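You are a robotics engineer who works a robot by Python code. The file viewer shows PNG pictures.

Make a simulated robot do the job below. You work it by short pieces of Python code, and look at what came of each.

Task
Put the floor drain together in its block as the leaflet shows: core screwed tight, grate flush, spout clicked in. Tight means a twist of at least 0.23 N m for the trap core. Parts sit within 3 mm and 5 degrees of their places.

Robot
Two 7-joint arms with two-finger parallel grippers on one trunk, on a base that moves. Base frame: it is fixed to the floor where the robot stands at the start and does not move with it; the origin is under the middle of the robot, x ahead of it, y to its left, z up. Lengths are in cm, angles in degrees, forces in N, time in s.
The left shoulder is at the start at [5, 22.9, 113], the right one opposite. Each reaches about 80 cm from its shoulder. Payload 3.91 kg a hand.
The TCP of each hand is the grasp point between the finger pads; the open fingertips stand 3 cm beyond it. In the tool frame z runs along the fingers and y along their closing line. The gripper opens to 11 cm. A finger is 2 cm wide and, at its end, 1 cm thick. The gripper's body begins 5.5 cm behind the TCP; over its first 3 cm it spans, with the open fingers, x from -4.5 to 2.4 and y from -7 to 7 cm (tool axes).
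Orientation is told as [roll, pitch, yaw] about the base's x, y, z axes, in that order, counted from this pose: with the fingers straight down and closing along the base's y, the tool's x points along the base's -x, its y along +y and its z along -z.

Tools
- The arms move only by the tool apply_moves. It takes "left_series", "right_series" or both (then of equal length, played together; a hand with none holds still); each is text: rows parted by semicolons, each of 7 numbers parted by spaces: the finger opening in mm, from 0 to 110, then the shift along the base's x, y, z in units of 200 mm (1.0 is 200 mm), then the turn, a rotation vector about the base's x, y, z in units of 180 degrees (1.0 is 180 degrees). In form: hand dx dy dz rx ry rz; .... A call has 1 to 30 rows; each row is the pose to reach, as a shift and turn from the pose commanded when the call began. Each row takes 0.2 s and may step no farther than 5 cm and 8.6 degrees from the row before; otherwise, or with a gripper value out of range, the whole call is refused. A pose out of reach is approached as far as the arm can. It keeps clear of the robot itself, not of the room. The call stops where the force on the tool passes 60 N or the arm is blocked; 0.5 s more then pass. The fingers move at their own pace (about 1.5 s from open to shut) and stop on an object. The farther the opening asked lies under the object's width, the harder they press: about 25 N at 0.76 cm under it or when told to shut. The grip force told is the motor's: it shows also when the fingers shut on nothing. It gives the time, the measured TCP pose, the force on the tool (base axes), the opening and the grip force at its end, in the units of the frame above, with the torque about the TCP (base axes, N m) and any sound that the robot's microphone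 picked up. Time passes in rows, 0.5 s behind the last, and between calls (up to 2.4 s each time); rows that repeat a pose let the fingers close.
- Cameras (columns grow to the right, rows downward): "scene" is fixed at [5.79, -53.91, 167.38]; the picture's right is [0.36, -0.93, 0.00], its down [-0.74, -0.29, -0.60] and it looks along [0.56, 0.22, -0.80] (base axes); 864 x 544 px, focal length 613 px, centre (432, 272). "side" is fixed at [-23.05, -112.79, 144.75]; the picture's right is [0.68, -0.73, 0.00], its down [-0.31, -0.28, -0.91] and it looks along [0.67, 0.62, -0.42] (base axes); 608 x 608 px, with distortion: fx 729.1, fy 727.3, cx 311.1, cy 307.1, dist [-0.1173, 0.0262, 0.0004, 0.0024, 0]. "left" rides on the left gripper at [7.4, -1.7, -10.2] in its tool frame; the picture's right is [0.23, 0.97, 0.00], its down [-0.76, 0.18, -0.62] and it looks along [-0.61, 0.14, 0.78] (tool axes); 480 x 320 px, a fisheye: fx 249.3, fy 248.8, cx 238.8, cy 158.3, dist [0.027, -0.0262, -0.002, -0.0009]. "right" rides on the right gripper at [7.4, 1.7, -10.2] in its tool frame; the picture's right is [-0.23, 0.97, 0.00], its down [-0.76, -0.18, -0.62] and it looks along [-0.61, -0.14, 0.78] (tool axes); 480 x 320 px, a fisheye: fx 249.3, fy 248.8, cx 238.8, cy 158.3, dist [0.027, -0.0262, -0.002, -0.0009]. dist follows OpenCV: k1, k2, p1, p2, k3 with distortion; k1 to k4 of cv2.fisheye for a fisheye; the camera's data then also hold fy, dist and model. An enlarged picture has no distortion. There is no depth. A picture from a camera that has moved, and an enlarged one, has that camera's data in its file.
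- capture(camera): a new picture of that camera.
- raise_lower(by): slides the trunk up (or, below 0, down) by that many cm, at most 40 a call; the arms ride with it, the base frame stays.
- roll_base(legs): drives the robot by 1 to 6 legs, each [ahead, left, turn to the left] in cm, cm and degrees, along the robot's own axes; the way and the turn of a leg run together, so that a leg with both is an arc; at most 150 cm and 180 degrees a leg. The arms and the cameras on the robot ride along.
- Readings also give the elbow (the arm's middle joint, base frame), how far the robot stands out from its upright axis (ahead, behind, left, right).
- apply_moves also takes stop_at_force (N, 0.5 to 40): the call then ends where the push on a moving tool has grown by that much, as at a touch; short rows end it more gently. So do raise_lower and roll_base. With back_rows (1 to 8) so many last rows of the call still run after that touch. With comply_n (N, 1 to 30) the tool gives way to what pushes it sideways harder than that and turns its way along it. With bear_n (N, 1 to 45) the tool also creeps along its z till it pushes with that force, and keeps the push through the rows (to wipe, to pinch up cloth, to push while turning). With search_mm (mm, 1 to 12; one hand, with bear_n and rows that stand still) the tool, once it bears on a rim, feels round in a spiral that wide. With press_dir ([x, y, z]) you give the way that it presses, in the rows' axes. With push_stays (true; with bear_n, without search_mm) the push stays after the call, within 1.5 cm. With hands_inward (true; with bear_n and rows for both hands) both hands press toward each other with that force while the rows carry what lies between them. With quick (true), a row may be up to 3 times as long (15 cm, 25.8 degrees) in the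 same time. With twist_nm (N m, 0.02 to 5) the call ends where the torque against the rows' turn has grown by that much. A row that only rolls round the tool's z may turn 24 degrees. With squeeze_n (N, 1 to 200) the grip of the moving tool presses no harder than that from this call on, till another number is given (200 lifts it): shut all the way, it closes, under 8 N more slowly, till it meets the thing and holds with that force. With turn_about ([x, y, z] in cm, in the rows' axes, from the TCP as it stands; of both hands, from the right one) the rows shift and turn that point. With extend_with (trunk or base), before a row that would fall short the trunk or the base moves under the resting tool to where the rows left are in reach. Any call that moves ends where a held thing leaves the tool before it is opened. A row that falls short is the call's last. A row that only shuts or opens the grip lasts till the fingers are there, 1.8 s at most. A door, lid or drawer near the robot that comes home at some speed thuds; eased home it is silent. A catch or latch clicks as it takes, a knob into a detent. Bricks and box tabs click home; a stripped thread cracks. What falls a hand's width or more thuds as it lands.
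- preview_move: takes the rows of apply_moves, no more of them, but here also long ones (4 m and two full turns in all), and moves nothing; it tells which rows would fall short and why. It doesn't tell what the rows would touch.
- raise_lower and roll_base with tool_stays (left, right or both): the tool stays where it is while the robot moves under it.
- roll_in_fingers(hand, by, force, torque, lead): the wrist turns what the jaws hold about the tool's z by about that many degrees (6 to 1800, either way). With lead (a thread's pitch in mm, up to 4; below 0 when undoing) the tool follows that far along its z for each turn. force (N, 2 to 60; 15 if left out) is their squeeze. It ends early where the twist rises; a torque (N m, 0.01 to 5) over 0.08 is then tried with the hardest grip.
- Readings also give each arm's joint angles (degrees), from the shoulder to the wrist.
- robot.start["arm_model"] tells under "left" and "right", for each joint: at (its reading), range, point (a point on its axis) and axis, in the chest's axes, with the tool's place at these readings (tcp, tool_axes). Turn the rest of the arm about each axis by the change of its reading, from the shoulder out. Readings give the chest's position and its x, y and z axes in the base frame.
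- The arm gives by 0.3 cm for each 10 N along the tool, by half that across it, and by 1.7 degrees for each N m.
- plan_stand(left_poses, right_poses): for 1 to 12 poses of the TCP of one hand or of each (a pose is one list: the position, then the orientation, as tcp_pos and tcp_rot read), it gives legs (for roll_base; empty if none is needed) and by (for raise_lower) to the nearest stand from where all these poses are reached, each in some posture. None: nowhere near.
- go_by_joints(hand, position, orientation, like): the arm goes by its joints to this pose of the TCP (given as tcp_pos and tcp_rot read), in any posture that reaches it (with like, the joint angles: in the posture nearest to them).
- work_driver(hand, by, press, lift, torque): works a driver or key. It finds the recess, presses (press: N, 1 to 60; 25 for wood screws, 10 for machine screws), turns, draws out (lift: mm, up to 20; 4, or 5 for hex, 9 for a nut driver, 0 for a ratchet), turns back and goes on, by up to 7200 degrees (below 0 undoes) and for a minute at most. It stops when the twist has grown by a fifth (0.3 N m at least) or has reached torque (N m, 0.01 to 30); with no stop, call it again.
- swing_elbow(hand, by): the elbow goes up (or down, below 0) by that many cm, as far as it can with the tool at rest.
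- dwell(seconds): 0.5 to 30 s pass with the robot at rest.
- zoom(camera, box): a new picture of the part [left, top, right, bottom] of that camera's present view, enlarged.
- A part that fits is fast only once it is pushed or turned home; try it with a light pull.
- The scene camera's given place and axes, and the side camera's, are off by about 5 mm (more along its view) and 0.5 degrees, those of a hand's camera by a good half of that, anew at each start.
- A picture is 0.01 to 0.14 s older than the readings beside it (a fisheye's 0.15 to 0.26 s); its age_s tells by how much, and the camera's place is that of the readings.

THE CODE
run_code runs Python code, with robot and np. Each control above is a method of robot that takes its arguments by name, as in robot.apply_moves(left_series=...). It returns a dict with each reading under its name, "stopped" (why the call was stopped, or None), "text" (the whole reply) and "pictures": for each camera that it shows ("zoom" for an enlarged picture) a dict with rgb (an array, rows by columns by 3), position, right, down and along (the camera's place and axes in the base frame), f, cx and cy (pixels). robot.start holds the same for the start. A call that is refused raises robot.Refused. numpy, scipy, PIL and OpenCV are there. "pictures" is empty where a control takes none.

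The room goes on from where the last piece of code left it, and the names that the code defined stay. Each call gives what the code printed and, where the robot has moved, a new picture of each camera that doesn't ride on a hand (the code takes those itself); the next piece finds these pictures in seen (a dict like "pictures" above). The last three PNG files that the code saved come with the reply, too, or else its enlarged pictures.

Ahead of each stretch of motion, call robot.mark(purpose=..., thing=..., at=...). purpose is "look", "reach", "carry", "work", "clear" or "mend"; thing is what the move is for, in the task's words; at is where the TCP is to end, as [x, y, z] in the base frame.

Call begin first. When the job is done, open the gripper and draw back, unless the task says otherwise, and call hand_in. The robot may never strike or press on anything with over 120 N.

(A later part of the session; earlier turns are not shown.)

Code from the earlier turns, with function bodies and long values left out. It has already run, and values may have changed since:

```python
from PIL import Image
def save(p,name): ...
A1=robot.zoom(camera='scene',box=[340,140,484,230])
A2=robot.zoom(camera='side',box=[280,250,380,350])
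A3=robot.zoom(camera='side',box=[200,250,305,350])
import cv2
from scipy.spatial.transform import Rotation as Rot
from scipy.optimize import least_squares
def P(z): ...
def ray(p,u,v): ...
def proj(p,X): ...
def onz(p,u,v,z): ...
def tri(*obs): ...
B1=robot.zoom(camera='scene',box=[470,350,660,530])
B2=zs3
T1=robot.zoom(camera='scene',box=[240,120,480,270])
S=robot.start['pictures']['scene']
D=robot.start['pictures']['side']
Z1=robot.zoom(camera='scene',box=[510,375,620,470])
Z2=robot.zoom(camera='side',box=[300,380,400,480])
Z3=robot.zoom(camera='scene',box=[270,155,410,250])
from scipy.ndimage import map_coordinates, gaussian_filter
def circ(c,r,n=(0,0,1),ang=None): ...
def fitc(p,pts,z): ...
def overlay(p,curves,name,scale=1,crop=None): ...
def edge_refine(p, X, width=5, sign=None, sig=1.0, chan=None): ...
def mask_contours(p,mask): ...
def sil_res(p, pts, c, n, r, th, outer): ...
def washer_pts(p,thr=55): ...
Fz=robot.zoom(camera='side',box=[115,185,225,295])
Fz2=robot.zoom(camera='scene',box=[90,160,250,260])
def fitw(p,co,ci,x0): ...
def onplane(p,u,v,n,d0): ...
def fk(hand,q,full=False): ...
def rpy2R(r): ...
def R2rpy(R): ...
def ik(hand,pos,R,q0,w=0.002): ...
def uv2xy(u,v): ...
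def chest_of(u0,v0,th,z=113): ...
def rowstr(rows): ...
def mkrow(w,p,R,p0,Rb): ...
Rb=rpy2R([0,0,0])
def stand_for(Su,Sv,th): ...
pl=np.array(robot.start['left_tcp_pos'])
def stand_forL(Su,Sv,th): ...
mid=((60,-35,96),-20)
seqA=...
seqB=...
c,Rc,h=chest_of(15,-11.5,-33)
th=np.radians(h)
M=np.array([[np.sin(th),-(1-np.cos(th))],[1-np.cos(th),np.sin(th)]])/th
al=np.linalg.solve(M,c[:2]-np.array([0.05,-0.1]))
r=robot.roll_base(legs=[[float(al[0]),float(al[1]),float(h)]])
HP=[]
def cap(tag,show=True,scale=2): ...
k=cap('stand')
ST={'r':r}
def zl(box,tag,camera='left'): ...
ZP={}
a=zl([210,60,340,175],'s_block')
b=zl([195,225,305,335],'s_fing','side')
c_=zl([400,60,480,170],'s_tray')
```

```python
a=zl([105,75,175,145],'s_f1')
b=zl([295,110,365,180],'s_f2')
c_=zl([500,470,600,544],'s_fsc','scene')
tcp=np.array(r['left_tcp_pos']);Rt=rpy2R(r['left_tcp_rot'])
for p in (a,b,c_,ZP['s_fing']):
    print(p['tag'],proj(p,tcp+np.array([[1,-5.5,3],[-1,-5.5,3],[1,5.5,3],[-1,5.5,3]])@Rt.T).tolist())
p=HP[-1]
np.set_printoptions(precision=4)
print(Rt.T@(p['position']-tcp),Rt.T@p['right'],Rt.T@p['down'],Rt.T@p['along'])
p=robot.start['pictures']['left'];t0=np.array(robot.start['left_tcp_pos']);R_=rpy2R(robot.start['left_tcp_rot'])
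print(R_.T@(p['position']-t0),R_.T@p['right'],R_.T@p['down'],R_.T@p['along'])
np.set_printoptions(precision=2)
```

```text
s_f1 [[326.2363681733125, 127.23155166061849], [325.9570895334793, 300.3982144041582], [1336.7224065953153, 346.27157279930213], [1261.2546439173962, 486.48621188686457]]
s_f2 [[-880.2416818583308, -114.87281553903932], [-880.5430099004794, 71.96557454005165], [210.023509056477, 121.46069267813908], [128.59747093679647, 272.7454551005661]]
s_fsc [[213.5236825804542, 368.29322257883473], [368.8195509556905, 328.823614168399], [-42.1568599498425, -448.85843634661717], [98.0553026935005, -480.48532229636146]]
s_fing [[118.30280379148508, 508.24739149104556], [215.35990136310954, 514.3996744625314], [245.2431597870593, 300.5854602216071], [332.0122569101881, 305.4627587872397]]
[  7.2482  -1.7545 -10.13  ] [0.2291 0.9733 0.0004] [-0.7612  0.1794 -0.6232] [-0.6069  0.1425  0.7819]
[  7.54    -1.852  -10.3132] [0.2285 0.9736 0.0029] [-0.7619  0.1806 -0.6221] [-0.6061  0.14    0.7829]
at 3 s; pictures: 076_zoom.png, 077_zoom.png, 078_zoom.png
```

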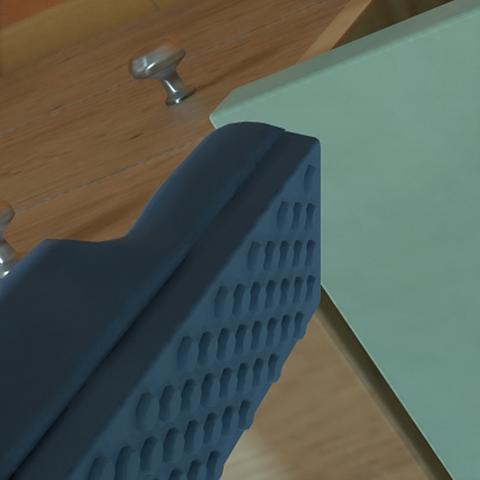

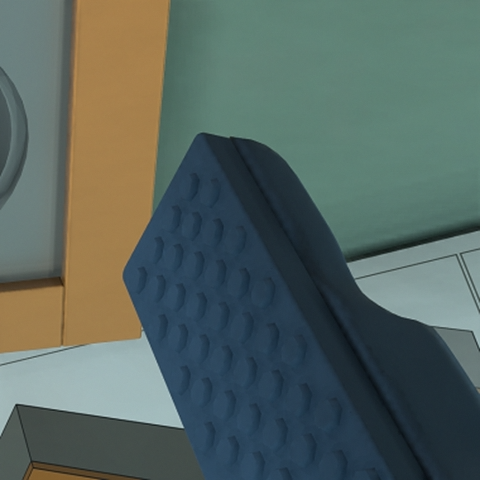

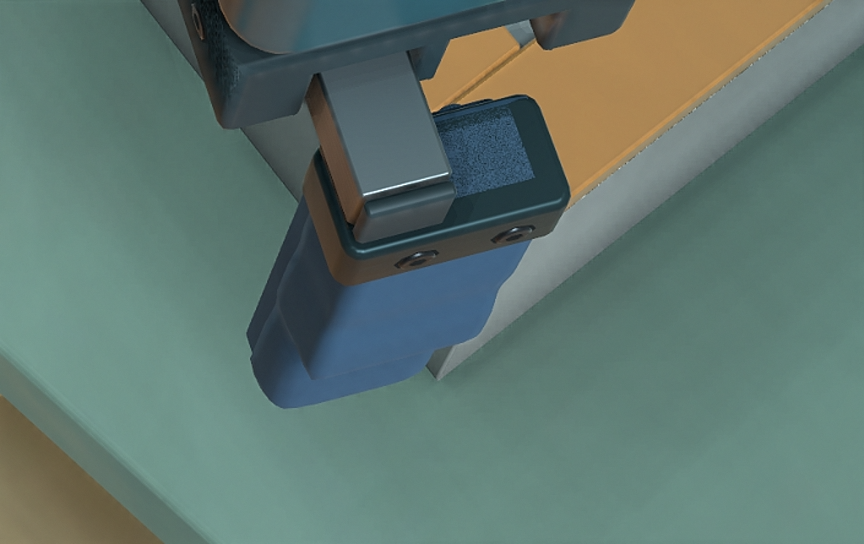

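```python
C0=np.array([7.4,-1.72,-10.2])
_r=np.array([0.2258,0.9742,0]);_a=np.array([-0.6079,0.1408,0.7815]);_a-=_r*(_a@_r)/(_r@_r);_r/=np.linalg.norm(_r);_a/=np.linalg.norm(_a)
RC0=np.array([_r,np.cross(_a,_r),_a]).T   # camera axes in tool frame
def camR(p): 
    p=P(p);U,_,Vt=np.linalg.svd(np.array([p['right'],p['down'],p['along']]).T);return U@Vt
def toolpose(p):
    # tool pose: mean of the camera-derived pose and the TCP reading
    Rt=camR(p)@RC0.T;t=p['position']-Rt@C0
    if 'tcp' in p:
        R2=rpy2R(p['rot']);Rt=Rot.from_matrix([Rt,R2]).mean().as_matrix();t=(t+p['tcp'])/2
    return t,Rt
def rv(x): return Rot.from_rotvec(np.radians(x)).as_matrix()
def setcam(p,pos,R):
    q=dict(P(p));q['position']=pos;q['right'],q['down'],q['along']=R.T;return q
def handcam(p,dh,dp=np.zeros(6),tool=None):
    t,Rt=toolpose(p) if tool is None else tool
    t=t+dp[:3];Rt=rv(dp[3:])@Rt
    return setcam(p,t+Rt@(C0+dh[:3]),Rt@rv(dh[3:])@RC0)
def fixcam(p,d):
    p=P(p);return setcam(p,p['position']+d[:3],rv(d[3:])@camR(p))
for p,cam in ((A1,'scene'),(T1,'scene'),(B1,'scene'),(Z1,'scene'),(Z3,'scene'),(Fz2,'scene'),(S,'scene'),(A2,'side'),(A3,'side'),(B2,'side'),(Z2,'side'),(Fz,'side'),(D,'side')): P(p)['cam']=cam
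sb,sf,stt,f1,f2=[ZP[k] for k in ('s_block','s_fing','s_tray','s_f1','s_f2')]
for p in (sb,stt,f1,f2): p['pose']='stand'
PTS={
 'r1':[(B1,440,85),(B2,373,137),(sb,329,370)],
 'r2':[(B1,274,201),(B2,135,168),(sb,337,193)],
 'r3':[(B1,423,382),(B2,192,310),(sb,114,221)],
 'r4':[(B1,594,251),(B2,452,274),(sb,138,391)],
 'b3':[(B1,390,517),(B2,148,540),(sb,61,109)],
 'b2':[(B1,186,259),(B2,69,314),(sb,351,69)],
 'g1':[(A1,190,312),(A2,106,302),(stt,391,256)],
 'g2':[(A1,326,511),(A2,137,421),(stt,265,259)],
 'g4':[(Z3,345,314),(A3,299,316)],
 'post':[(A1,611,335),(A2,448,352),(stt,208,376)],
 'wc':[(A1,360,244),(A2,277,288)],
 'bar1':[(A1,163,60),(A2,185,174)],
 'sp':[(Z3,156,386),(A3,96,265)],
 'l1':[(S,550,121),(D,431,215)],'l2':[(S,817,272),(D,601,305)],
}
r0=robot.start
TOOLPTS=[(f1,320,138,(1,-5.5,3),'stand'),(f1,321,304,(-1,-5.5,3),'stand'),(f2,200,131,(1,5.5,3),'stand'),(f2,121,276,(-1,5.5,3),'stand'),
 (sf,268,333,(1,5.5,3),'stand'),(sf,354,338,(-1,5.5,3),'stand'),(Fz,108,444,(1,5.5,3),'R0'),(Fz,174,424,(-1,5.5,3),'R0'),(Fz2,257,324,(1,5.5,3),'L0'),(Fz2,307,268,(-1,5.5,3),'L0')]
POSE={'stand':toolpose(sb),'R0':(np.array([27.82,-39.2,112.96]),rpy2R([0,0,0])),'L0':(np.array([41.2,-6.06,113.0]),rpy2R([0,0,0]))}
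CIR={}  # name -> list of (picture, pixel points)
CIR0={}
def unpack(x):
    o={};i=0
    for k,n in LAY: o[k]=x[i:i+n];i+=n
    return o
def camof(p,o):
    p=P(p)
    if p['cam']=='left': return handcam(p,o['hand'],o['P'+p['pose']],POSE[p['pose']])
    return fixcam(p,o[p['cam']])
def rays(p,uv):
    if p.get('model'): return np.array([ray(p,*q)[1] for q in uv])
    uv=np.array(uv,float);d=np.c_[(uv[:,0]-p['cx'])/p['f'],(uv[:,1]-p['cy'])/p['f'],np.ones(len(uv))]@np.array([p['right'],p['down'],p['along']])
    return d/np.linalg.norm(d,axis=1)[:,None]
def resid(x,detail=False):
    o=unpack(x);res=[];cache={};det={}
    def cm(p):
        if id(P(p)) not in cache: cache[id(P(p))]=camof(p,o)
        return cache[id(P(p))]
    for k,ob in PTS.items():
        for p,u,v in ob:
            q=cm(p);e=(proj(q,o['X'+k])[0]-(u,v))*np.linalg.norm(o['X'+k]-q['position'])/q['f']
            sg=0.15 if q['f']<800 and q['cam']!='left' else 0.05
            res+=list(e/sg);det.setdefault(k,[]).append(np.round(e,2).tolist())
    for p,u,v,X,ps in TOOLPTS:
        t,Rt=POSE[ps];dp=o['P'+ps];Xt=np.array(X,float)*[1+o['fing'][0],1,1]+[0,0,o['fing'][1]];Xw=t+dp[:3]+rv(dp[3:])@Rt@Xt
        q=cm(p);e=(proj(q,Xw)[0]-(u,v))*np.linalg.norm(Xw-q['position'])/q['f'];res+=list(e/0.03);det.setdefault('tool',[]).append(np.round(e,2).tolist())
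    for k,ob in CIR.items():
        cc=o['C'+k]
        for p,uv in ob:
            q=cm(p);d=rays(q,uv);X=q['position']+d*((cc[2]-q['position'][2])/d[:,2])[:,None]
            e=np.linalg.norm(X[:,:2]-cc[:2],axis=1)-cc[3];res+=list(e/0.02/np.sqrt(len(e)/6));det.setdefault('C'+k,[]).append(round(float(np.sqrt(np.mean(e**2))),3))
    for k in ('scene','side'): res+=list(o[k]/[.6,.6,.6,.5,.5,.5])
    res+=list(o['hand']/[.25,.25,.25,.3,.3,.3]);res+=list(o['fing']/[.03,.05])
    for k in POSE: res+=list(o['P'+k]/[.07,.07,.07,.1,.1,.1])
    return det if detail else np.array(res)
SOL={}
def bundle(show=True):
    global LAY,SOL
    LAY=[('scene',6),('side',6),('hand',6),('fing',2)]+[('P'+k,6) for k in POSE]+[('X'+k,3) for k in PTS]+[('C'+k,4) for k in CIR]
    x0=[]
    for k,n in LAY:
        if k in SOL: x0+=list(SOL[k])
        elif k[0]=='X': x0+=list(tri(*PTS[k[1:]])[0])
        elif k[0]=='C': x0+=list(CIR0[k[1:]])
        else: x0+=[0]*n
    s=least_squares(resid,np.array(x0,float),loss='soft_l1',f_scale=1.5);SOL=unpack(s.x)
    sd=unpack(np.sqrt(np.diag(np.linalg.pinv(s.jac.T@s.jac))))
    if show:
        for k in SOL: print(k,SOL[k],'+-',sd[k])
        for k,v in resid(s.x,True).items(): print(k,v)
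bundle()
```

```text
scene [-0.22  0.03 -0.04  0.19  0.22 -0.08] +- [0.26 0.32 0.23 0.21 0.22 0.13]
side [ 0.29  0.53  0.3   0.08 -0.07  0.18] +- [0.29 0.3  0.37 0.2  0.21 0.15]
hand [-0.03 -0.1   0.09 -0.32 -0.06 -0.41] +- [0.05 0.06 0.07 0.18 0.2  0.13]
fing [-0.03 -0.  ] +- [0.01 0.05]
Pstand [-0.   -0.01 -0.02  0.01 -0.02  0.04] +- [0.06 0.07 0.06 0.1  0.1  0.09]
PR0 [-0.03  0.03  0.03  0.01  0.01  0.  ] +- [0.06 0.07 0.06 0.1  0.1  0.1 ]
PL0 [ 0.02 -0.03 -0.01 -0.01 -0.    0.  ] +- [0.07 0.07 0.07 0.1  0.1  0.1 ]
Xr1 [ 50.06 -57.01  88.56] +- [0.15 0.11 0.19]
Xr2 [ 41.71 -51.38  88.56] +- [0.13 0.09 0.17]
Xr3 [ 36.08 -59.63  88.57] +- [0.12 0.11 0.16]
Xr4 [ 44.49 -65.3   88.53] +- [0.14 0.12 0.18]
Xb3 [ 32.88 -60.3   80.06] +- [0.14 0.12 0.19]
Xb2 [ 41.18 -47.96  79.97] +- [0.15 0.1  0.2 ]
Xg1 [ 80.36 -11.96  80.95] +- [0.43 0.25 0.42]
Xg2 [ 74.04 -19.53  80.78] +- [0.36 0.2  0.39]
Xg4 [72.8  -5.55 80.87] +- [0.39 0.28 0.42]
Xpost [ 82.96 -25.61  82.36] +- [0.38 0.16 0.37]
Xwc [ 84.93 -16.05  81.21] +- [0.45 0.23 0.43]
Xbar1 [90.85 -6.11 81.07] +- [0.57 0.33 0.5 ]
Xsp [64.81 -3.68 84.92] +- [0.33 0.26 0.38]
Xl1 [ 81.71 -43.59 106.43] +- [0.44 0.2  0.32]
Xl2 [ 65.41 -81.75 106.29] +- [0.29 0.2  0.27]
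r1 [[0.0, -0.0], [-0.04, 0.04], [0.01, 0.05]]
r2 [[0.01, -0.02], [0.02, -0.02], [-0.02, -0.04]]
r3 [[0.01, 0.01], [0.05, -0.03], [-0.0, -0.07]]
r4 [[-0.01, 0.02], [-0.01, 0.02], [0.01, 0.05]]
b3 [[-0.03, -0.0], [-0.01, 0.01], [-0.01, 0.04]]
b2 [[0.02, 0.0], [0.01, -0.01], [0.01, -0.03]]
g1 [[0.01, -0.03], [-0.01, -0.03], [-0.02, -0.02]]
g2 [[0.05, 0.05], [0.0, 0.1], [0.06, 0.02]]
g4 [[0.01, -0.01], [-0.01, 0.0]]
post [[-0.03, -0.02], [-0.02, -0.01], [-0.02, 0.01]]
wc [[0.0, -0.0], [-0.0, 0.0]]
bar1 [[-0.05, 0.04], [0.06, -0.03]]
sp [[0.02, -0.02], [-0.03, 0.01]]
l1 [[0.07, -0.07], [-0.08, 0.06]]
l2 [[-0.01, 0.01], [0.02, -0.01]]
tool [[0.02, -0.0], [-0.0, 0.0], [-0.01, -0.0], [-0.01, -0.0], [0.01, -0.01], [-0.02, -0.01], [0.0, 0.01], [0.0, -0.01], [-0.03, 0.02], [0.02, -0.02]]
at 3 s; pictures: none, as the robot has not moved
```

```python
from scipy.interpolate import CubicSpline, PchipInterpolator
t_,R_=toolpose(sb)
CMD={'p':t_.copy(),'R':R_.copy(),'w':11.0}
def Ryaw(y,n=(0,0,1)):
    # tool pointing along -n with the given yaw
    n=np.array(n,float);n/=np.linalg.norm(n);ax=np.cross([0,0,1],n);s=np.linalg.norm(ax)
    Rt=np.eye(3) if s<1e-9 else Rot.from_rotvec(ax/s*np.arcsin(s)).as_matrix()
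    return Rt@rpy2R([0,0,y])
def yaw_of(R): return float(R2rpy(R)[2])
def plan(way,R1=None,w=None,step=4.2,rstep=8.0,dyaw=None,rspan=(0,1),wspan=(0,1),nmin=2,ease=True,start=None):
    # smooth path through the waypoints; returns list of (w,p,R)
    st=CMD if start is None else start
    Pn=np.array([st['p']]+[np.array(x,float) for x in way]);seg=np.maximum(np.linalg.norm(np.diff(Pn,axis=0),axis=1),1e-6);s=np.r_[0,np.cumsum(seg)]
    sp=PchipInterpolator(s,Pn,axis=0)
    R0=st['R'];R1=R0 if R1 is None else R1;w0=st['w'];w1=w0 if w is None else w
    if dyaw is None:
        rvv=Rot.from_matrix(R1@R0.T).as_rotvec();Rf=lambda a:Rot.from_rotvec(rvv*a).as_matrix()@R0
    else:
        Rz=lambda a:Rot.from_euler('z',dyaw*a,degrees=True).as_matrix()
        rvv=Rot.from_matrix(R1@(Rz(1)@R0).T).as_rotvec();Rf=lambda a:Rot.from_rotvec(rvv*a).as_matrix()@Rz(a)@R0
    fr=lambda a,sp_:float(np.clip((a-sp_[0])/(sp_[1]-sp_[0]),0,1))
    for n in range(nmin,200):
        v=np.ones(n)
        if ease and n>=3:
            k=np.arange(n);v=np.minimum(1,np.minimum((k+1)/2.5,(n-k)/3.0))
        a=np.cumsum(v)/v.sum();tt=(np.arange(n)+1)/n
        out=[(w0+(w1-w0)*fr(t,wspan),sp(x*s[-1]),Rf(fr(x,rspan))) for x,t in zip(a,tt)]
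        ps=np.array([st['p']]+[o[1] for o in out]);Rs=[R0]+[o[2] for o in out]
        if np.linalg.norm(np.diff(ps,axis=0),axis=1).max()<=step and max(np.degrees(Rot.from_matrix(b@a_.T).magnitude()) for a_,b in zip(Rs,Rs[1:]))<=rstep: return out
def series(path):
    rows=[];prev=np.zeros(3)
    for w,p,R in path:
        v=Rot.from_matrix(R@CMD['R'].T).as_rotvec();a=np.linalg.norm(v)
        if a>1e-6:
            v=min([v*(a+2*np.pi*k)/a for k in (-1,0,1)],key=lambda c:np.linalg.norm(c-prev))
        prev=v;rows.append([w*10,*((p-CMD['p'])/20),*(v/np.pi)])
    return rowstr(rows)
def brief(r):
    keys=['t','stopped','left_tcp_pos','left_tcp_rot','left_wrist_force','left_ft_torque','left_gripper_width','left_finger_force','left_joint angles','left_elbow']
    print({k.replace('left_',''):r.get(k) for k in keys})
    for l in r['text'].split('\n'):
        k=l.split(':')[0]
        if k not in keys and not k.startswith('right_') and k not in ('trunk travel left (down, up)','robot x, y, heading','stands out','chest position','chest axes'): print('  >',l)
LOG=[]
def run(path,quiet=False,**kw):
    r=robot.apply_moves(left_series=series(path),**kw);ST['r']=r
    m=np.array(r['left_tcp_pos']);Rm=rpy2R(r['left_tcp_rot'])
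    if r['stopped'] or any(k in kw for k in ('bear_n','comply_n')):
        CMD.update(p=m.copy(),R=Rm,w=path[-1][0])
    else:
        CMD.update(p=np.array(path[-1][1],float),R=path[-1][2],w=path[-1][0])
    LOG.append((CMD['p'].copy(),CMD['R'].copy(),r))
    if not quiet:
        brief(r);print('  cmd',CMD['p'],'meas-cmd',m-CMD['p'],np.degrees(Rot.from_matrix(Rm@CMD['R'].T).as_rotvec()))
    return r
def prev(path):
    t=robot.preview_move(left_series=series(path))['text'];print(len(path),'rows:',t);return t.startswith('every')
def mark(purpose,thing,at): robot.mark(purpose=purpose,thing=thing,at=[round(float(x),1) for x in at])
nW=np.array([-0.074,-0.051,1]);nW/=np.linalg.norm(nW);nW=rv(SOL['scene'][3:])@nW
W=SOL['Xwc'].copy()
hov=W+nW*9.5
path=plan([(62,-29,103),hov+nW*3+[-2.5,-1.2,0],hov],Ryaw(35,nW),w=0.8,wspan=(0,0.7),rspan=(0,0.95))
if prev(path):
    mark('reach','sealing ring',W+nW*2.5)
    run(path)
    k=cap('w_hov')
```

```text
20 rows: every row is in reach
{'t': 7.4, 'stopped': None, 'tcp_pos': [84.28, -16.83, 90.73], 'tcp_rot': [0.4, -4.9, 34.7], 'wrist_force': [-0.2, -0.5, 0.1], 'ft_torque': [-0.01, 0.03, 0.01], 'gripper_width': 0.82, 'finger_force': 0.0, 'joint angles': [97.9, 76.6, -107.6, 67.8, -89.5, 81.2, -98.6], 'elbow': [60.95, 2.17, 113.8]}
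  > left joints allow a turn about the tool's z of: [70.0, -270.0]
  cmd [ 84.27 -16.57  90.68] meas-cmd [ 0.01 -0.26  0.05] [ 0.04  0.23 -0.28]
at 7 s; pictures: scene, side, h_w_hov.png
```

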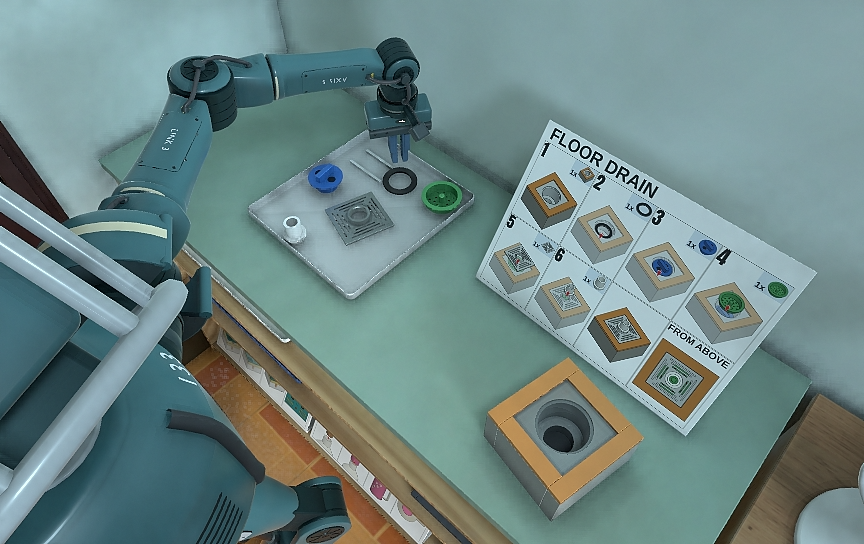

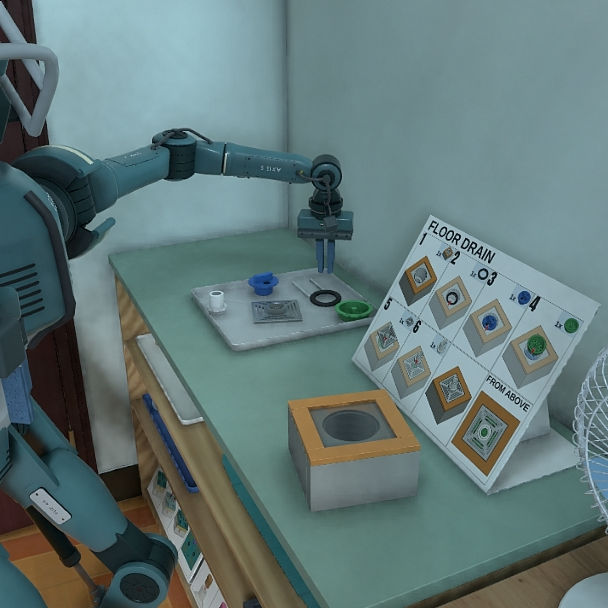

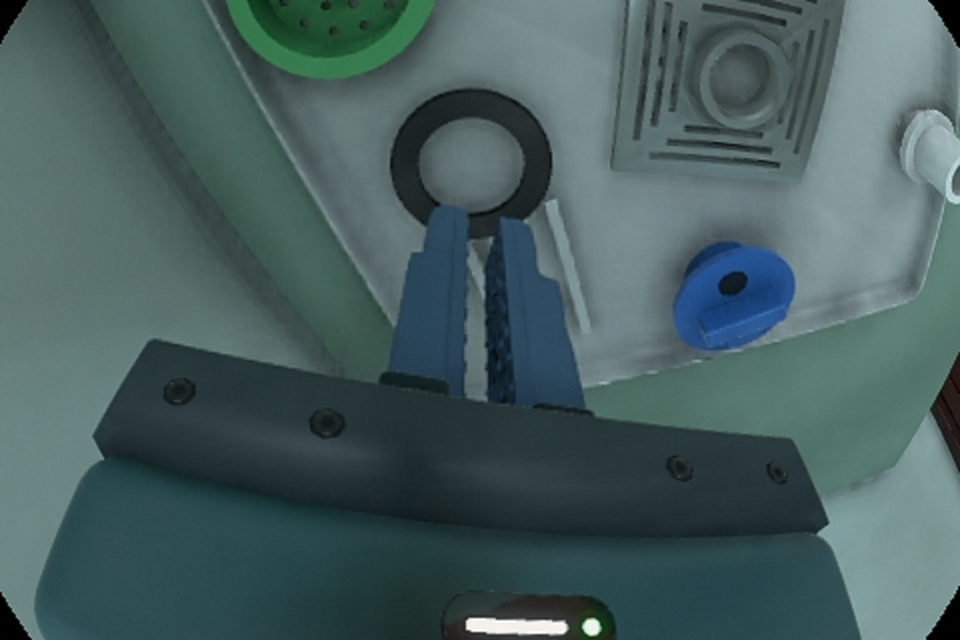

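```python
wa=zl([180,35,295,150],'w_wash');wg=zl([290,0,430,110],'w_grate');wc_=zl([325,105,410,190],'w_core')
for p in (wa,wg,wc_):p['pose']='whov'
POSE['whov']=toolpose(wa);print(POSE['whov'][0],camR(wa)@RC0.T)
```

```text
[ 84.3  -16.77  90.69] [[-0.82 -0.57  0.06]
 [-0.57  0.82  0.05]
 [-0.08  0.01 -1.  ]]
at 7 s; pictures: 083_zoom.png, 084_zoom.png, 085_zoom.png
```

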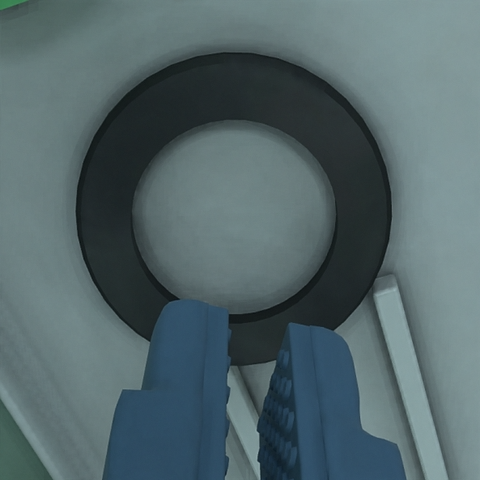

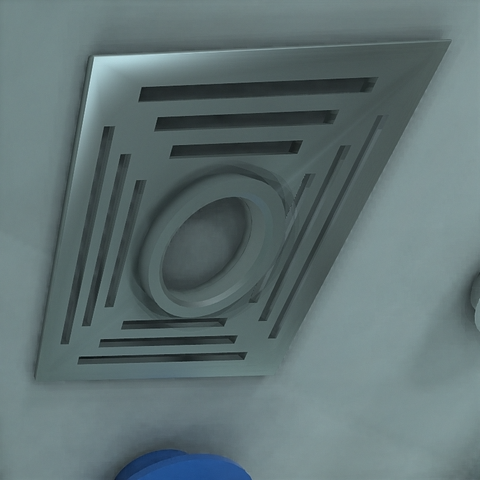

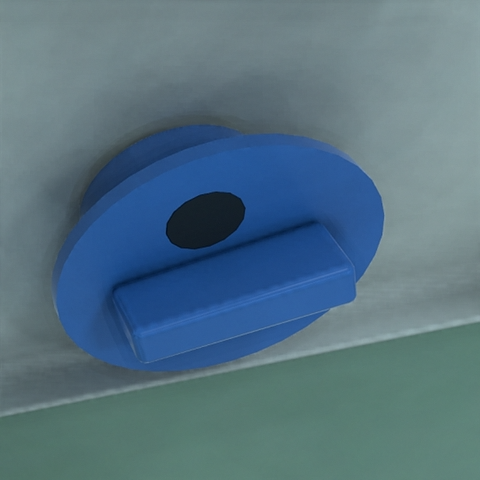

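```python
ws=zl([275,225,375,325],'w_side','side');wsc=zl([330,125,474,215],'w_scene','scene');wsp=zl([420,35,480,115],'w_spout');wsp['pose']='whov'
```

```text
at 7 s; pictures: 086_zoom.png, 087_zoom.png, 088_zoom.png
```

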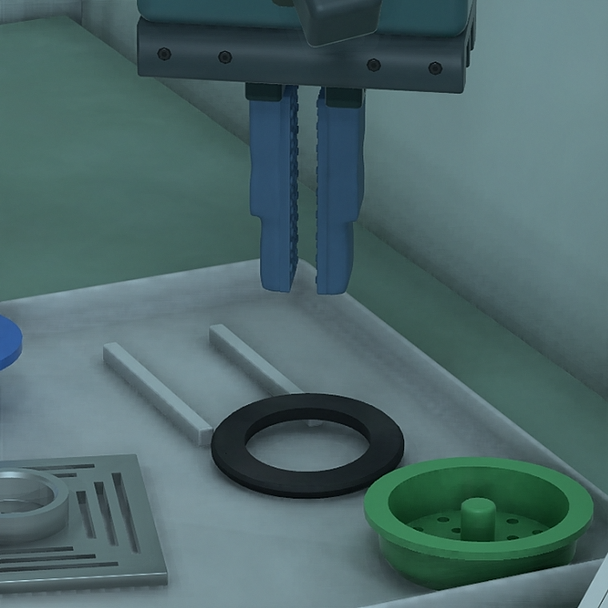

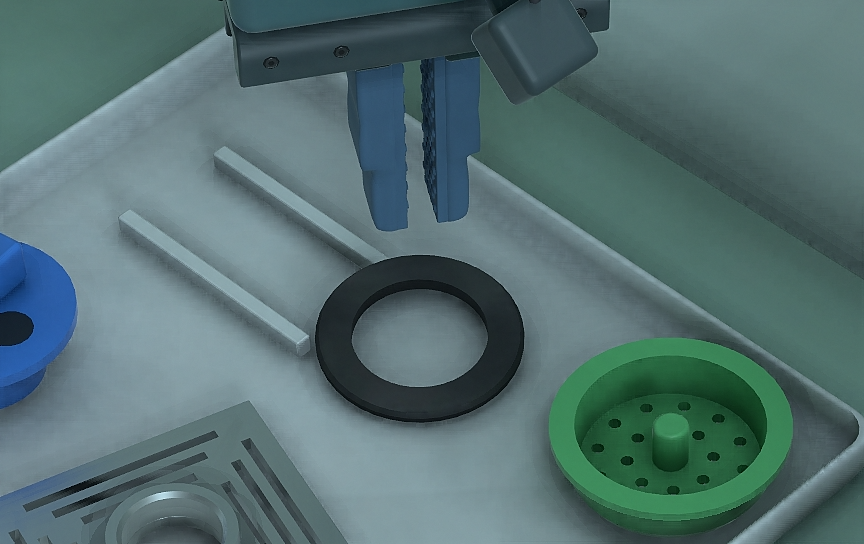

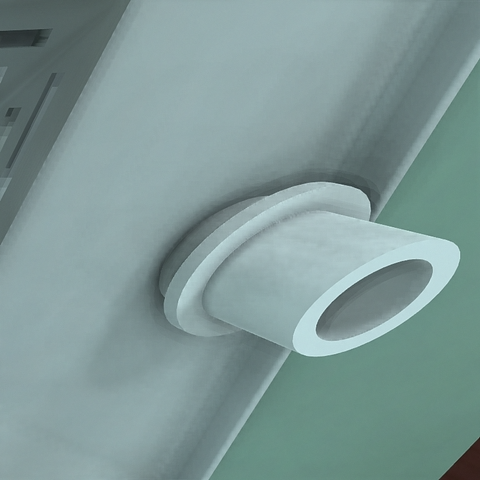

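```python
PTS['g1'].append((wg,36,378));PTS['g2'].append((wg,92,57));PTS['g4'].append((wg,278,374))
PTS['g3']=[(wg,451,40),(A3,313,430)]
PTS['dot']=[(Z3,383,140),(A3,388,205),(wc_,205,221)]
PTS['sp'].append((wsp,371,301))
del PTS['wc']
TOOLPTS+=[(wa,228,308,(1,-.41,3),'whov'),(wa,289,322,(1,.41,3),'whov'),(ws,290,293,(1,.41,3),'whov'),(ws,317,293,(1,-.41,3),'whov'),(wsc,408,228,(1,.41,3),'whov'),(wsc,438,223,(1,-.41,3),'whov')]
bundle()
def dark_contours(p,thr):
    im=gaussian_filter(P(p)['rgb'].astype(float),(1,1,0));return mask_contours(p,im.max(2)<thr)
def blue_near(p,pts,d=5):
    im=gaussian_filter(P(p)['rgb'].astype(float),(1,1,0));m=(im[...,2]-im[...,0]>35)&(im[...,2]-im[...,1]>14)
    m=cv2.dilate(m.astype(np.uint8),np.ones((2*d+1,2*d+1),np.uint8));return m[pts[:,1].astype(int),pts[:,0].astype(int)]>0
def ring_obs(p,c,n,ro,ri,th,width=6):
    # edge points of a dark ring's silhouette, near the predicted one
    out=[]
    for r,outer in ((ro,True),(ri,False)):
        top=circ(c,r,n);bot=circ(c-n*th,r,n);cu=proj(p,c)[0]
        dt=np.linalg.norm(proj(p,top)-cu,axis=1);db=np.linalg.norm(proj(p,bot)-cu,axis=1)
        X=np.where(((dt>db)==outer)[:,None],top,bot)
        pts,nn,st=edge_refine(p,X,width)
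        H,Wd=P(p)['rgb'].shape[:2];ok=(pts[:,0]>3)&(pts[:,0]<Wd-4)&(pts[:,1]>3)&(pts[:,1]<H-4);pts=pts[ok];st=st[ok]
        ok=(~blue_near(p,pts))&(st>0.4*np.median(st));out.append(pts[ok])
    return out
x=np.r_[W,nW[0],nW[1],3.4,2.25,0.38]
for it in range(3):
    n=np.array([x[3],x[4],1.]);n/=np.linalg.norm(n)
    OB=[(camof(p,SOL),*ring_obs(camof(p,SOL),x[:3],n,x[5],x[6],x[7],14 if it==0 else 5),wt) for p,wt in ((wa,1),(ws,.5),(wsc,.5))]
    def f(x):
        n=np.array([x[3],x[4],1.]);return np.concatenate([np.r_[sil_res(q,o_,x[:3],n,x[5],x[7],True),sil_res(q,i_,x[:3],n,x[6],x[7],False)]*wt for q,o_,i_,wt in OB])
    s=least_squares(f,x,loss='soft_l1',f_scale=0.015);x=s.x;print(np.round(x,3).tolist(),np.median(np.abs(s.fun)))
WX=x.copy();n=np.array([x[3],x[4],1.]);n/=np.linalg.norm(n)
for nm,p in (('o1.png',wa),('o2.png',ws),('o3.png',wsc)): overlay(camof(p,SOL),[circ(x[:3],x[5],n),circ(x[:3],x[6],n),circ(x[:3]-n*x[7],x[5],n),circ(x[:3]-n*x[7],x[6],n)],nm)
def truetool(k):
    t,Rt=POSE[k];dp=SOL['P'+k];return t+dp[:3],rv(dp[3:])@Rt
t,Rt=truetool('whov');print('washer in tool',Rt.T@(x[:3]-t),Rt.T@n)
```

```text
scene [-0.38  0.13 -0.02  0.09  0.07 -0.11] +- [0.16 0.24 0.19 0.16 0.11 0.09]
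side [ 0.04  0.63  0.37 -0.12 -0.28  0.13] +- [0.18 0.28 0.2  0.13 0.09 0.09]
hand [ 0.01 -0.11  0.09 -0.4  -0.24 -0.37] +- [0.04 0.04 0.06 0.12 0.17 0.1 ]
fing [-0.03 -0.  ] +- [0.01 0.05]
Pstand [ 0.01 -0.01 -0.01 -0.06 -0.02  0.03] +- [0.06 0.06 0.06 0.1  0.09 0.09]
PR0 [-0.04  0.02 -0.02 -0.    0.01  0.01] +- [0.06 0.06 0.05 0.1  0.1  0.1 ]
PL0 [ 0.06 -0.04 -0.01 -0.01 -0.   -0.01] +- [0.07 0.07 0.07 0.1  0.1  0.1 ]
Pwhov [-0.02  0.02  0.03  0.05  0.07 -0.  ] +- [0.07 0.06 0.07 0.1  0.11 0.09]
Xr1 [ 50.17 -57.1   88.62] +- [0.12 0.07 0.14]
Xr2 [ 41.81 -51.45  88.56] +- [0.1  0.07 0.13]
Xr3 [ 36.17 -59.71  88.58] +- [0.1  0.08 0.14]
Xr4 [ 44.59 -65.39  88.59] +- [0.11 0.09 0.15]
Xb3 [ 32.99 -60.4   80.05] +- [0.09 0.09 0.16]
Xb2 [ 41.31 -48.05  79.94] +- [0.09 0.08 0.15]
Xg1 [ 80.66 -11.97  80.87] +- [0.1  0.09 0.12]
Xg2 [ 74.42 -19.48  80.61] +- [0.08 0.07 0.1 ]
Xg4 [73.05 -5.53 80.81] +- [0.08 0.09 0.12]
Xpost [ 83.18 -25.68  82.39] +- [0.15 0.09 0.13]
Xbar1 [91.14 -6.13 81.05] +- [0.19 0.15 0.16]
Xsp [65.11 -3.6  84.72] +- [0.08 0.08 0.11]
Xl1 [ 81.77 -43.65 106.6 ] +- [0.37 0.19 0.25]
Xl2 [ 65.43 -81.83 106.51] +- [0.28 0.14 0.23]
Xg3 [ 66.8  -13.11  80.74] +- [0.08 0.08 0.11]
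Xdot [78.86 -4.41 83.15] +- [0.09 0.1  0.12]
r1 [[0.0, -0.0], [-0.05, 0.04], [0.01, 0.06]]
r2 [[0.0, -0.02], [0.02, -0.01], [-0.02, -0.04]]
r3 [[0.01, 0.01], [0.05, -0.03], [-0.0, -0.06]]
r4 [[-0.01, 0.01], [-0.02, 0.02], [0.01, 0.05]]
b3 [[-0.03, -0.0], [-0.02, 0.02], [-0.01, 0.05]]
b2 [[0.03, 0.0], [0.01, -0.01], [0.01, -0.03]]
g1 [[0.02, -0.04], [-0.0, -0.01], [-0.03, -0.01], [0.08, 0.05]]
g2 [[0.03, 0.01], [0.03, 0.16], [0.07, -0.0], [-0.02, -0.02]]
g4 [[-0.01, -0.03], [-0.04, -0.03], [-0.03, -0.05]]
post [[-0.02, -0.02], [-0.02, 0.0], [-0.02, 0.01]]
bar1 [[-0.04, 0.04], [0.05, -0.02]]
sp [[0.02, -0.02], [-0.01, 0.05], [0.01, 0.02]]
l1 [[0.07, -0.06], [-0.08, 0.06]]
l2 [[-0.0, 0.0], [0.0, -0.0]]
g3 [[0.02, 0.01], [0.03, 0.03]]
dot [[0.02, -0.01], [0.0, 0.03], [0.02, 0.03]]
tool [[0.01, 0.0], [-0.0, 0.01], [-0.03, -0.01], [-0.02, -0.02], [0.02, -0.01], [-0.02, -0.0], [0.0, 0.01], [0.0, -0.01], [-0.03, 0.02], [0.02, -0.01], [0.08, 0.02], [-0.07, -0.03], [0.04, -0.05], [-0.09, -0.0], [0.07, -0.0], [-0.07, 0.03]]
[85.226, -16.097, 81.224, -0.092, -0.052, 3.418, 2.253, 0.428] 0.012172994417789074
[85.23, -16.099, 81.22, -0.092, -0.053, 3.418, 2.249, 0.423] 0.01237374872681729
[85.231, -16.098, 81.22, -0.092, -0.053, 3.418, 2.249, 0.424] 0.012553729226312593
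washer in tool [-0.35 -0.09  9.56] [ 0.02  0.02 -1.  ]
at 7 s; pictures: o1.png, o2.png, o3.png
```

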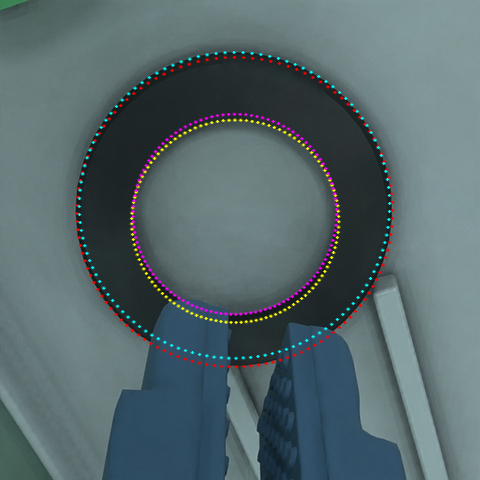

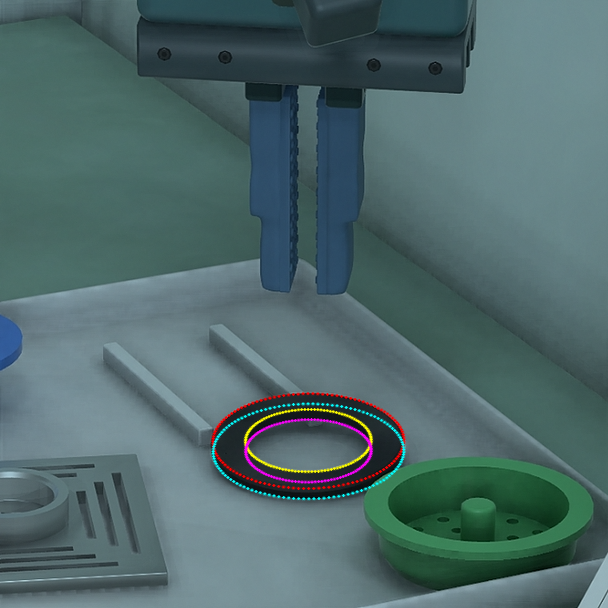

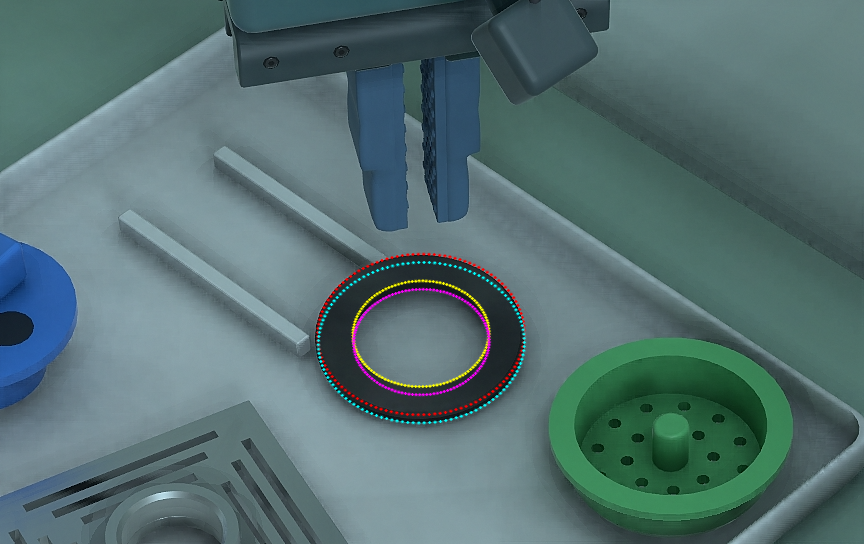

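```python
def goal(pose_true,p,R):
    # command that brings the true tool pose to (p,R)
    t,Rt=pose_true
    return CMD['p']+(np.array(p)-t), R@Rt.T@CMD['R']
nW=n.copy();W=WX[:3].copy()
gp,gR=goal(truetool('whov'),W+nW*2.33,Ryaw(34.7,nW))
path=plan([gp+nW*3.0,gp],gR,w=1.2,step=2.2,rspan=(0,.5))
print(len(path))
mark('reach','sealing ring',W+nW*2.33)
run(path)
wb=zl([150,60,330,240],'w_in');wb['pose']='win';POSE['win']=toolpose(wb)
ws2=zl([275,235,375,335],'w_side2','side');wsc2=zl([330,130,474,220],'w_scene2','scene')
```

```text
6
{'t': 9.1, 'stopped': None, 'tcp_pos': [84.7, -16.06, 83.44], 'tcp_rot': [-0.6, -6.2, 35.0], 'wrist_force': [-0.3, -0.2, 1.9], 'ft_torque': [-0.01, 0.07, -0.03], 'gripper_width': 1.23, 'finger_force': 0.0, 'joint angles': [91.8, 74.2, -114.7, 64.7, -85.7, 68.0, -99.0], 'elbow': [61.26, 1.13, 112.63]}
  > left joints allow a turn about the tool's z of: [70.0, -270.0]
  cmd [ 85.   -16.04  83.49] meas-cmd [-0.3  -0.02 -0.05] [0.09 0.18 0.1 ]
at 9 s; pictures: scene, side, 090_zoom.png, 091_zoom.png, 092_zoom.png
```

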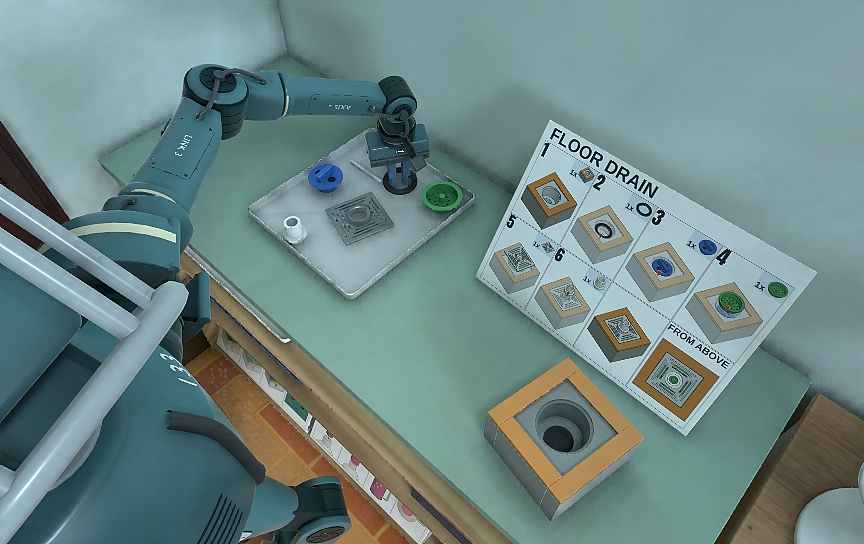

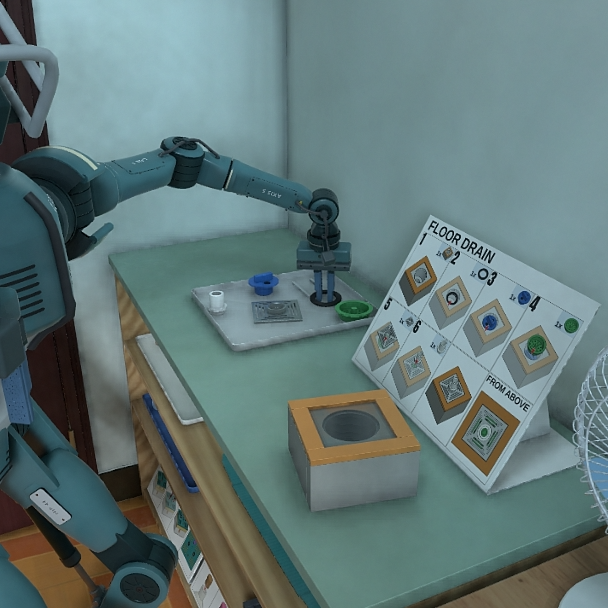

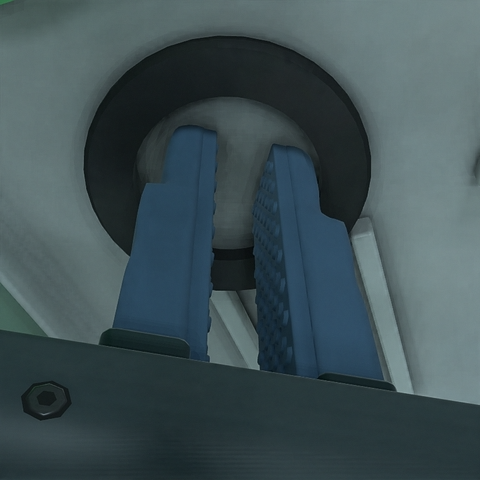

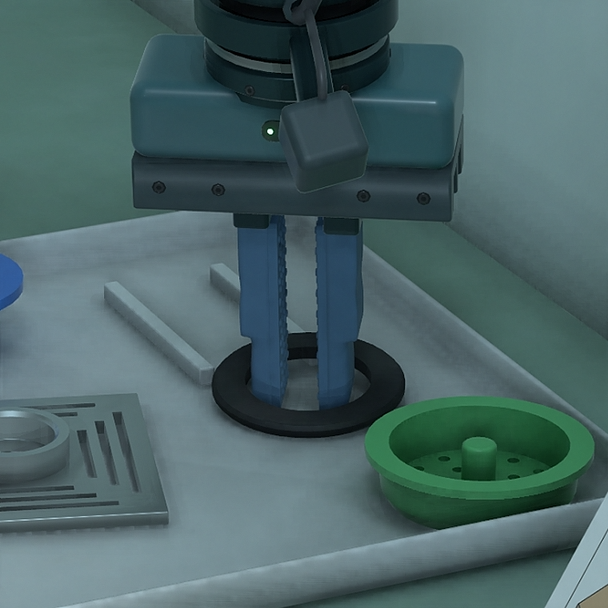

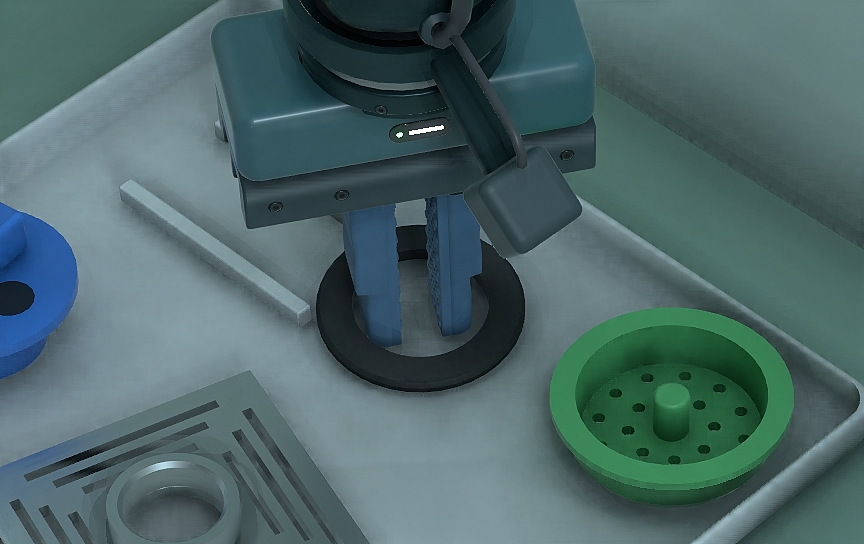

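```python
def toolcam(p):
    # the picture's camera expressed in the tool frame
    dh=SOL['hand'];return setcam(p,C0+dh[:3],rv(dh[3:])@RC0)
def ring_in_tool(p,c0,fixn=False,name='o1.png'):
    q=toolcam(p);x=np.r_[c0,0,0]
    for it in range(3):
        n=np.array([x[3],x[4],-1.]);n/=np.linalg.norm(n)
        o_,i_=ring_obs(q,x[:3],n,3.418,2.249,0.42,12 if it==0 else 4)
        def f(x):
            n=np.array([x[3],x[4],-1.]);return np.r_[sil_res(q,o_,x[:3],n,3.418,.42,True),sil_res(q,i_,x[:3],n,2.249,.42,False),x[3:]*(100 if fixn else 0.01)]
        s=least_squares(f,x,loss='soft_l1',f_scale=0.01);x=s.x
    n=np.array([x[3],x[4],-1.]);n/=np.linalg.norm(n)
    overlay(q,[circ(x[:3],3.418,n),circ(x[:3],2.249,n),circ(x[:3]-n*.42,3.418,n),circ(x[:3]-n*.42,2.249,n)],name)
    print('ring in tool',np.round(x,3).tolist(),np.median(np.abs(s.fun)));return x
x=ring_in_tool(wb,[0,0,2.33]);x=ring_in_tool(wb,[0,0,2.33],True)
print(POSE['win'][0])
q=toolcam(wb)
for uv in [(217,131),(274,144)]: print(onplane(q,*uv,(1,0,0),0.97),onz(q,*uv,3.0))
```

```text
ring in tool [-0.067, -0.194, 2.384, -0.014, -0.009] 0.00607168822984816
ring in tool [-0.085, -0.187, 2.42, -0.0, -0.0] 0.011459756192413018
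[ 84.71 -16.1   83.53]
[ 0.97 -0.68  2.98] [ 0.96 -0.68  3.  ]
[0.97 0.71 2.94] [0.94 0.72 3.  ]
at 9 s; pictures: o1.png
```

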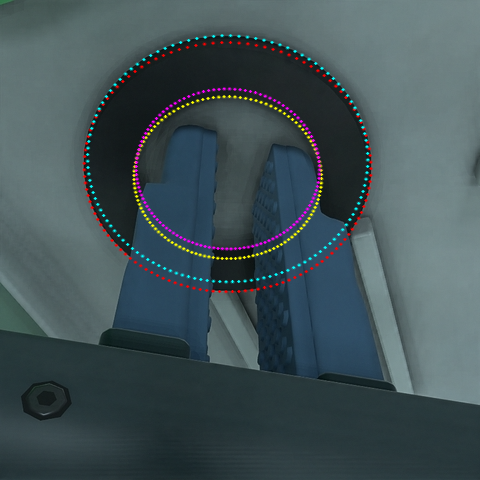

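```python
d=CMD['R']@np.array([-0.07,-0.19,-0.02]);p1=CMD['p']+d
mark('reach','sealing ring',p1)
run([(1.6,p1,CMD['R']),(2.1,p1,CMD['R']),(2.75,p1,CMD['R'])])
wb2=zl([150,60,330,240],'w_grip');x=ring_in_tool(wb2,[0,0,2.39])
ws2=zl([275,235,375,335],'w_side2','side')
```

```text
{'t': 14.6, 'stopped': None, 'tcp_pos': [84.91, -16.1, 83.39], 'tcp_rot': [-0.7, -6.3, 35.0], 'wrist_force': [-1.1, -0.3, 2.6], 'ft_torque': [-0.03, 0.07, 0.02], 'gripper_width': 2.18, 'finger_force': 0.0, 'joint angles': [91.7, 73.7, -114.6, 64.1, -85.6, 67.8, -99.1], 'elbow': [61.23, 1.06, 112.29]}
  > left_mean force: [-0.4, -0.41, 2.68]
  > left joints allow a turn about the tool's z of: [70.0, -270.0]
  cmd [ 85.17 -16.15  83.52] meas-cmd [-0.26  0.05 -0.13] [0.06 0.05 0.09]
ring in tool [-0.021, -0.01, 2.374, -0.012, -0.003] 0.0061037003184858385
at 15 s; pictures: scene, side, o1.png
```

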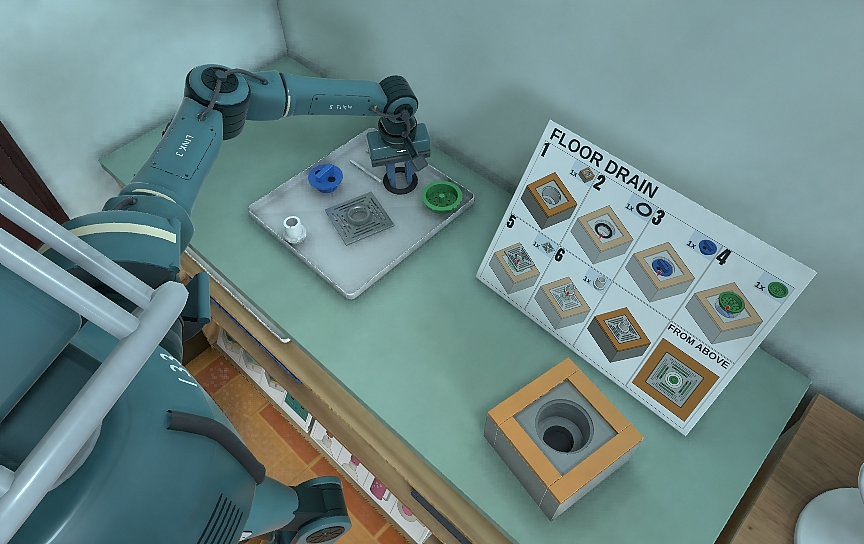

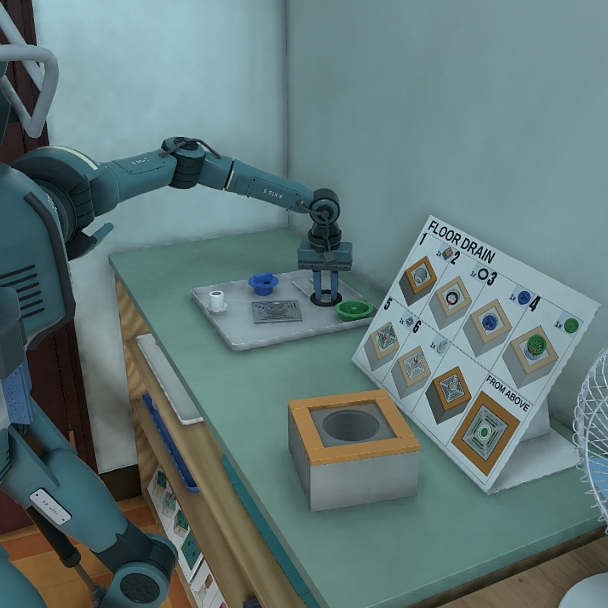

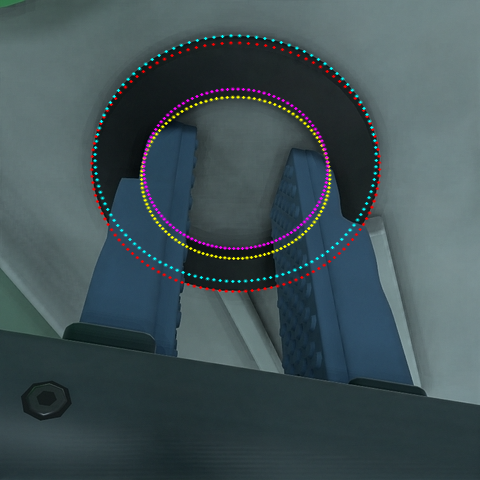

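```python
BC=np.mean([SOL['Xr'+k] for k in '1234'],axis=0);print(BC)
mark('carry','sealing ring',BC+[0,0,-2.6])
path=plan([CMD['p']+nW*4.5],step=2.0)
run(path)
wb3=zl([150,60,330,240],'w_lift');x=ring_in_tool(wb3,[0,0,2.39])
```

```text
[ 43.18 -58.41  88.59]
{'t': 15.8, 'stopped': None, 'tcp_pos': [84.76, -16.53, 87.82], 'tcp_rot': [-0.7, -6.4, 35.0], 'wrist_force': [0.7, 0.1, -0.5], 'ft_torque': [-0.01, -0.03, -0.03], 'gripper_width': 2.18, 'finger_force': 0.1, 'joint angles': [97.1, 76.2, -112.1, 67.8, -89.1, 75.0, -97.8], 'elbow': [60.99, 2.14, 113.28]}
  > left joints allow a turn about the tool's z of: [70.0, -270.0]
  cmd [ 84.75 -16.39  88.  ] meas-cmd [ 0.01 -0.14 -0.18] [ 0.12 -0.04  0.09]
ring in tool [-0.024, -0.01, 2.382, -0.008, -0.002] 0.0060818560969169155
at 16 s; pictures: scene, side, o1.png
```

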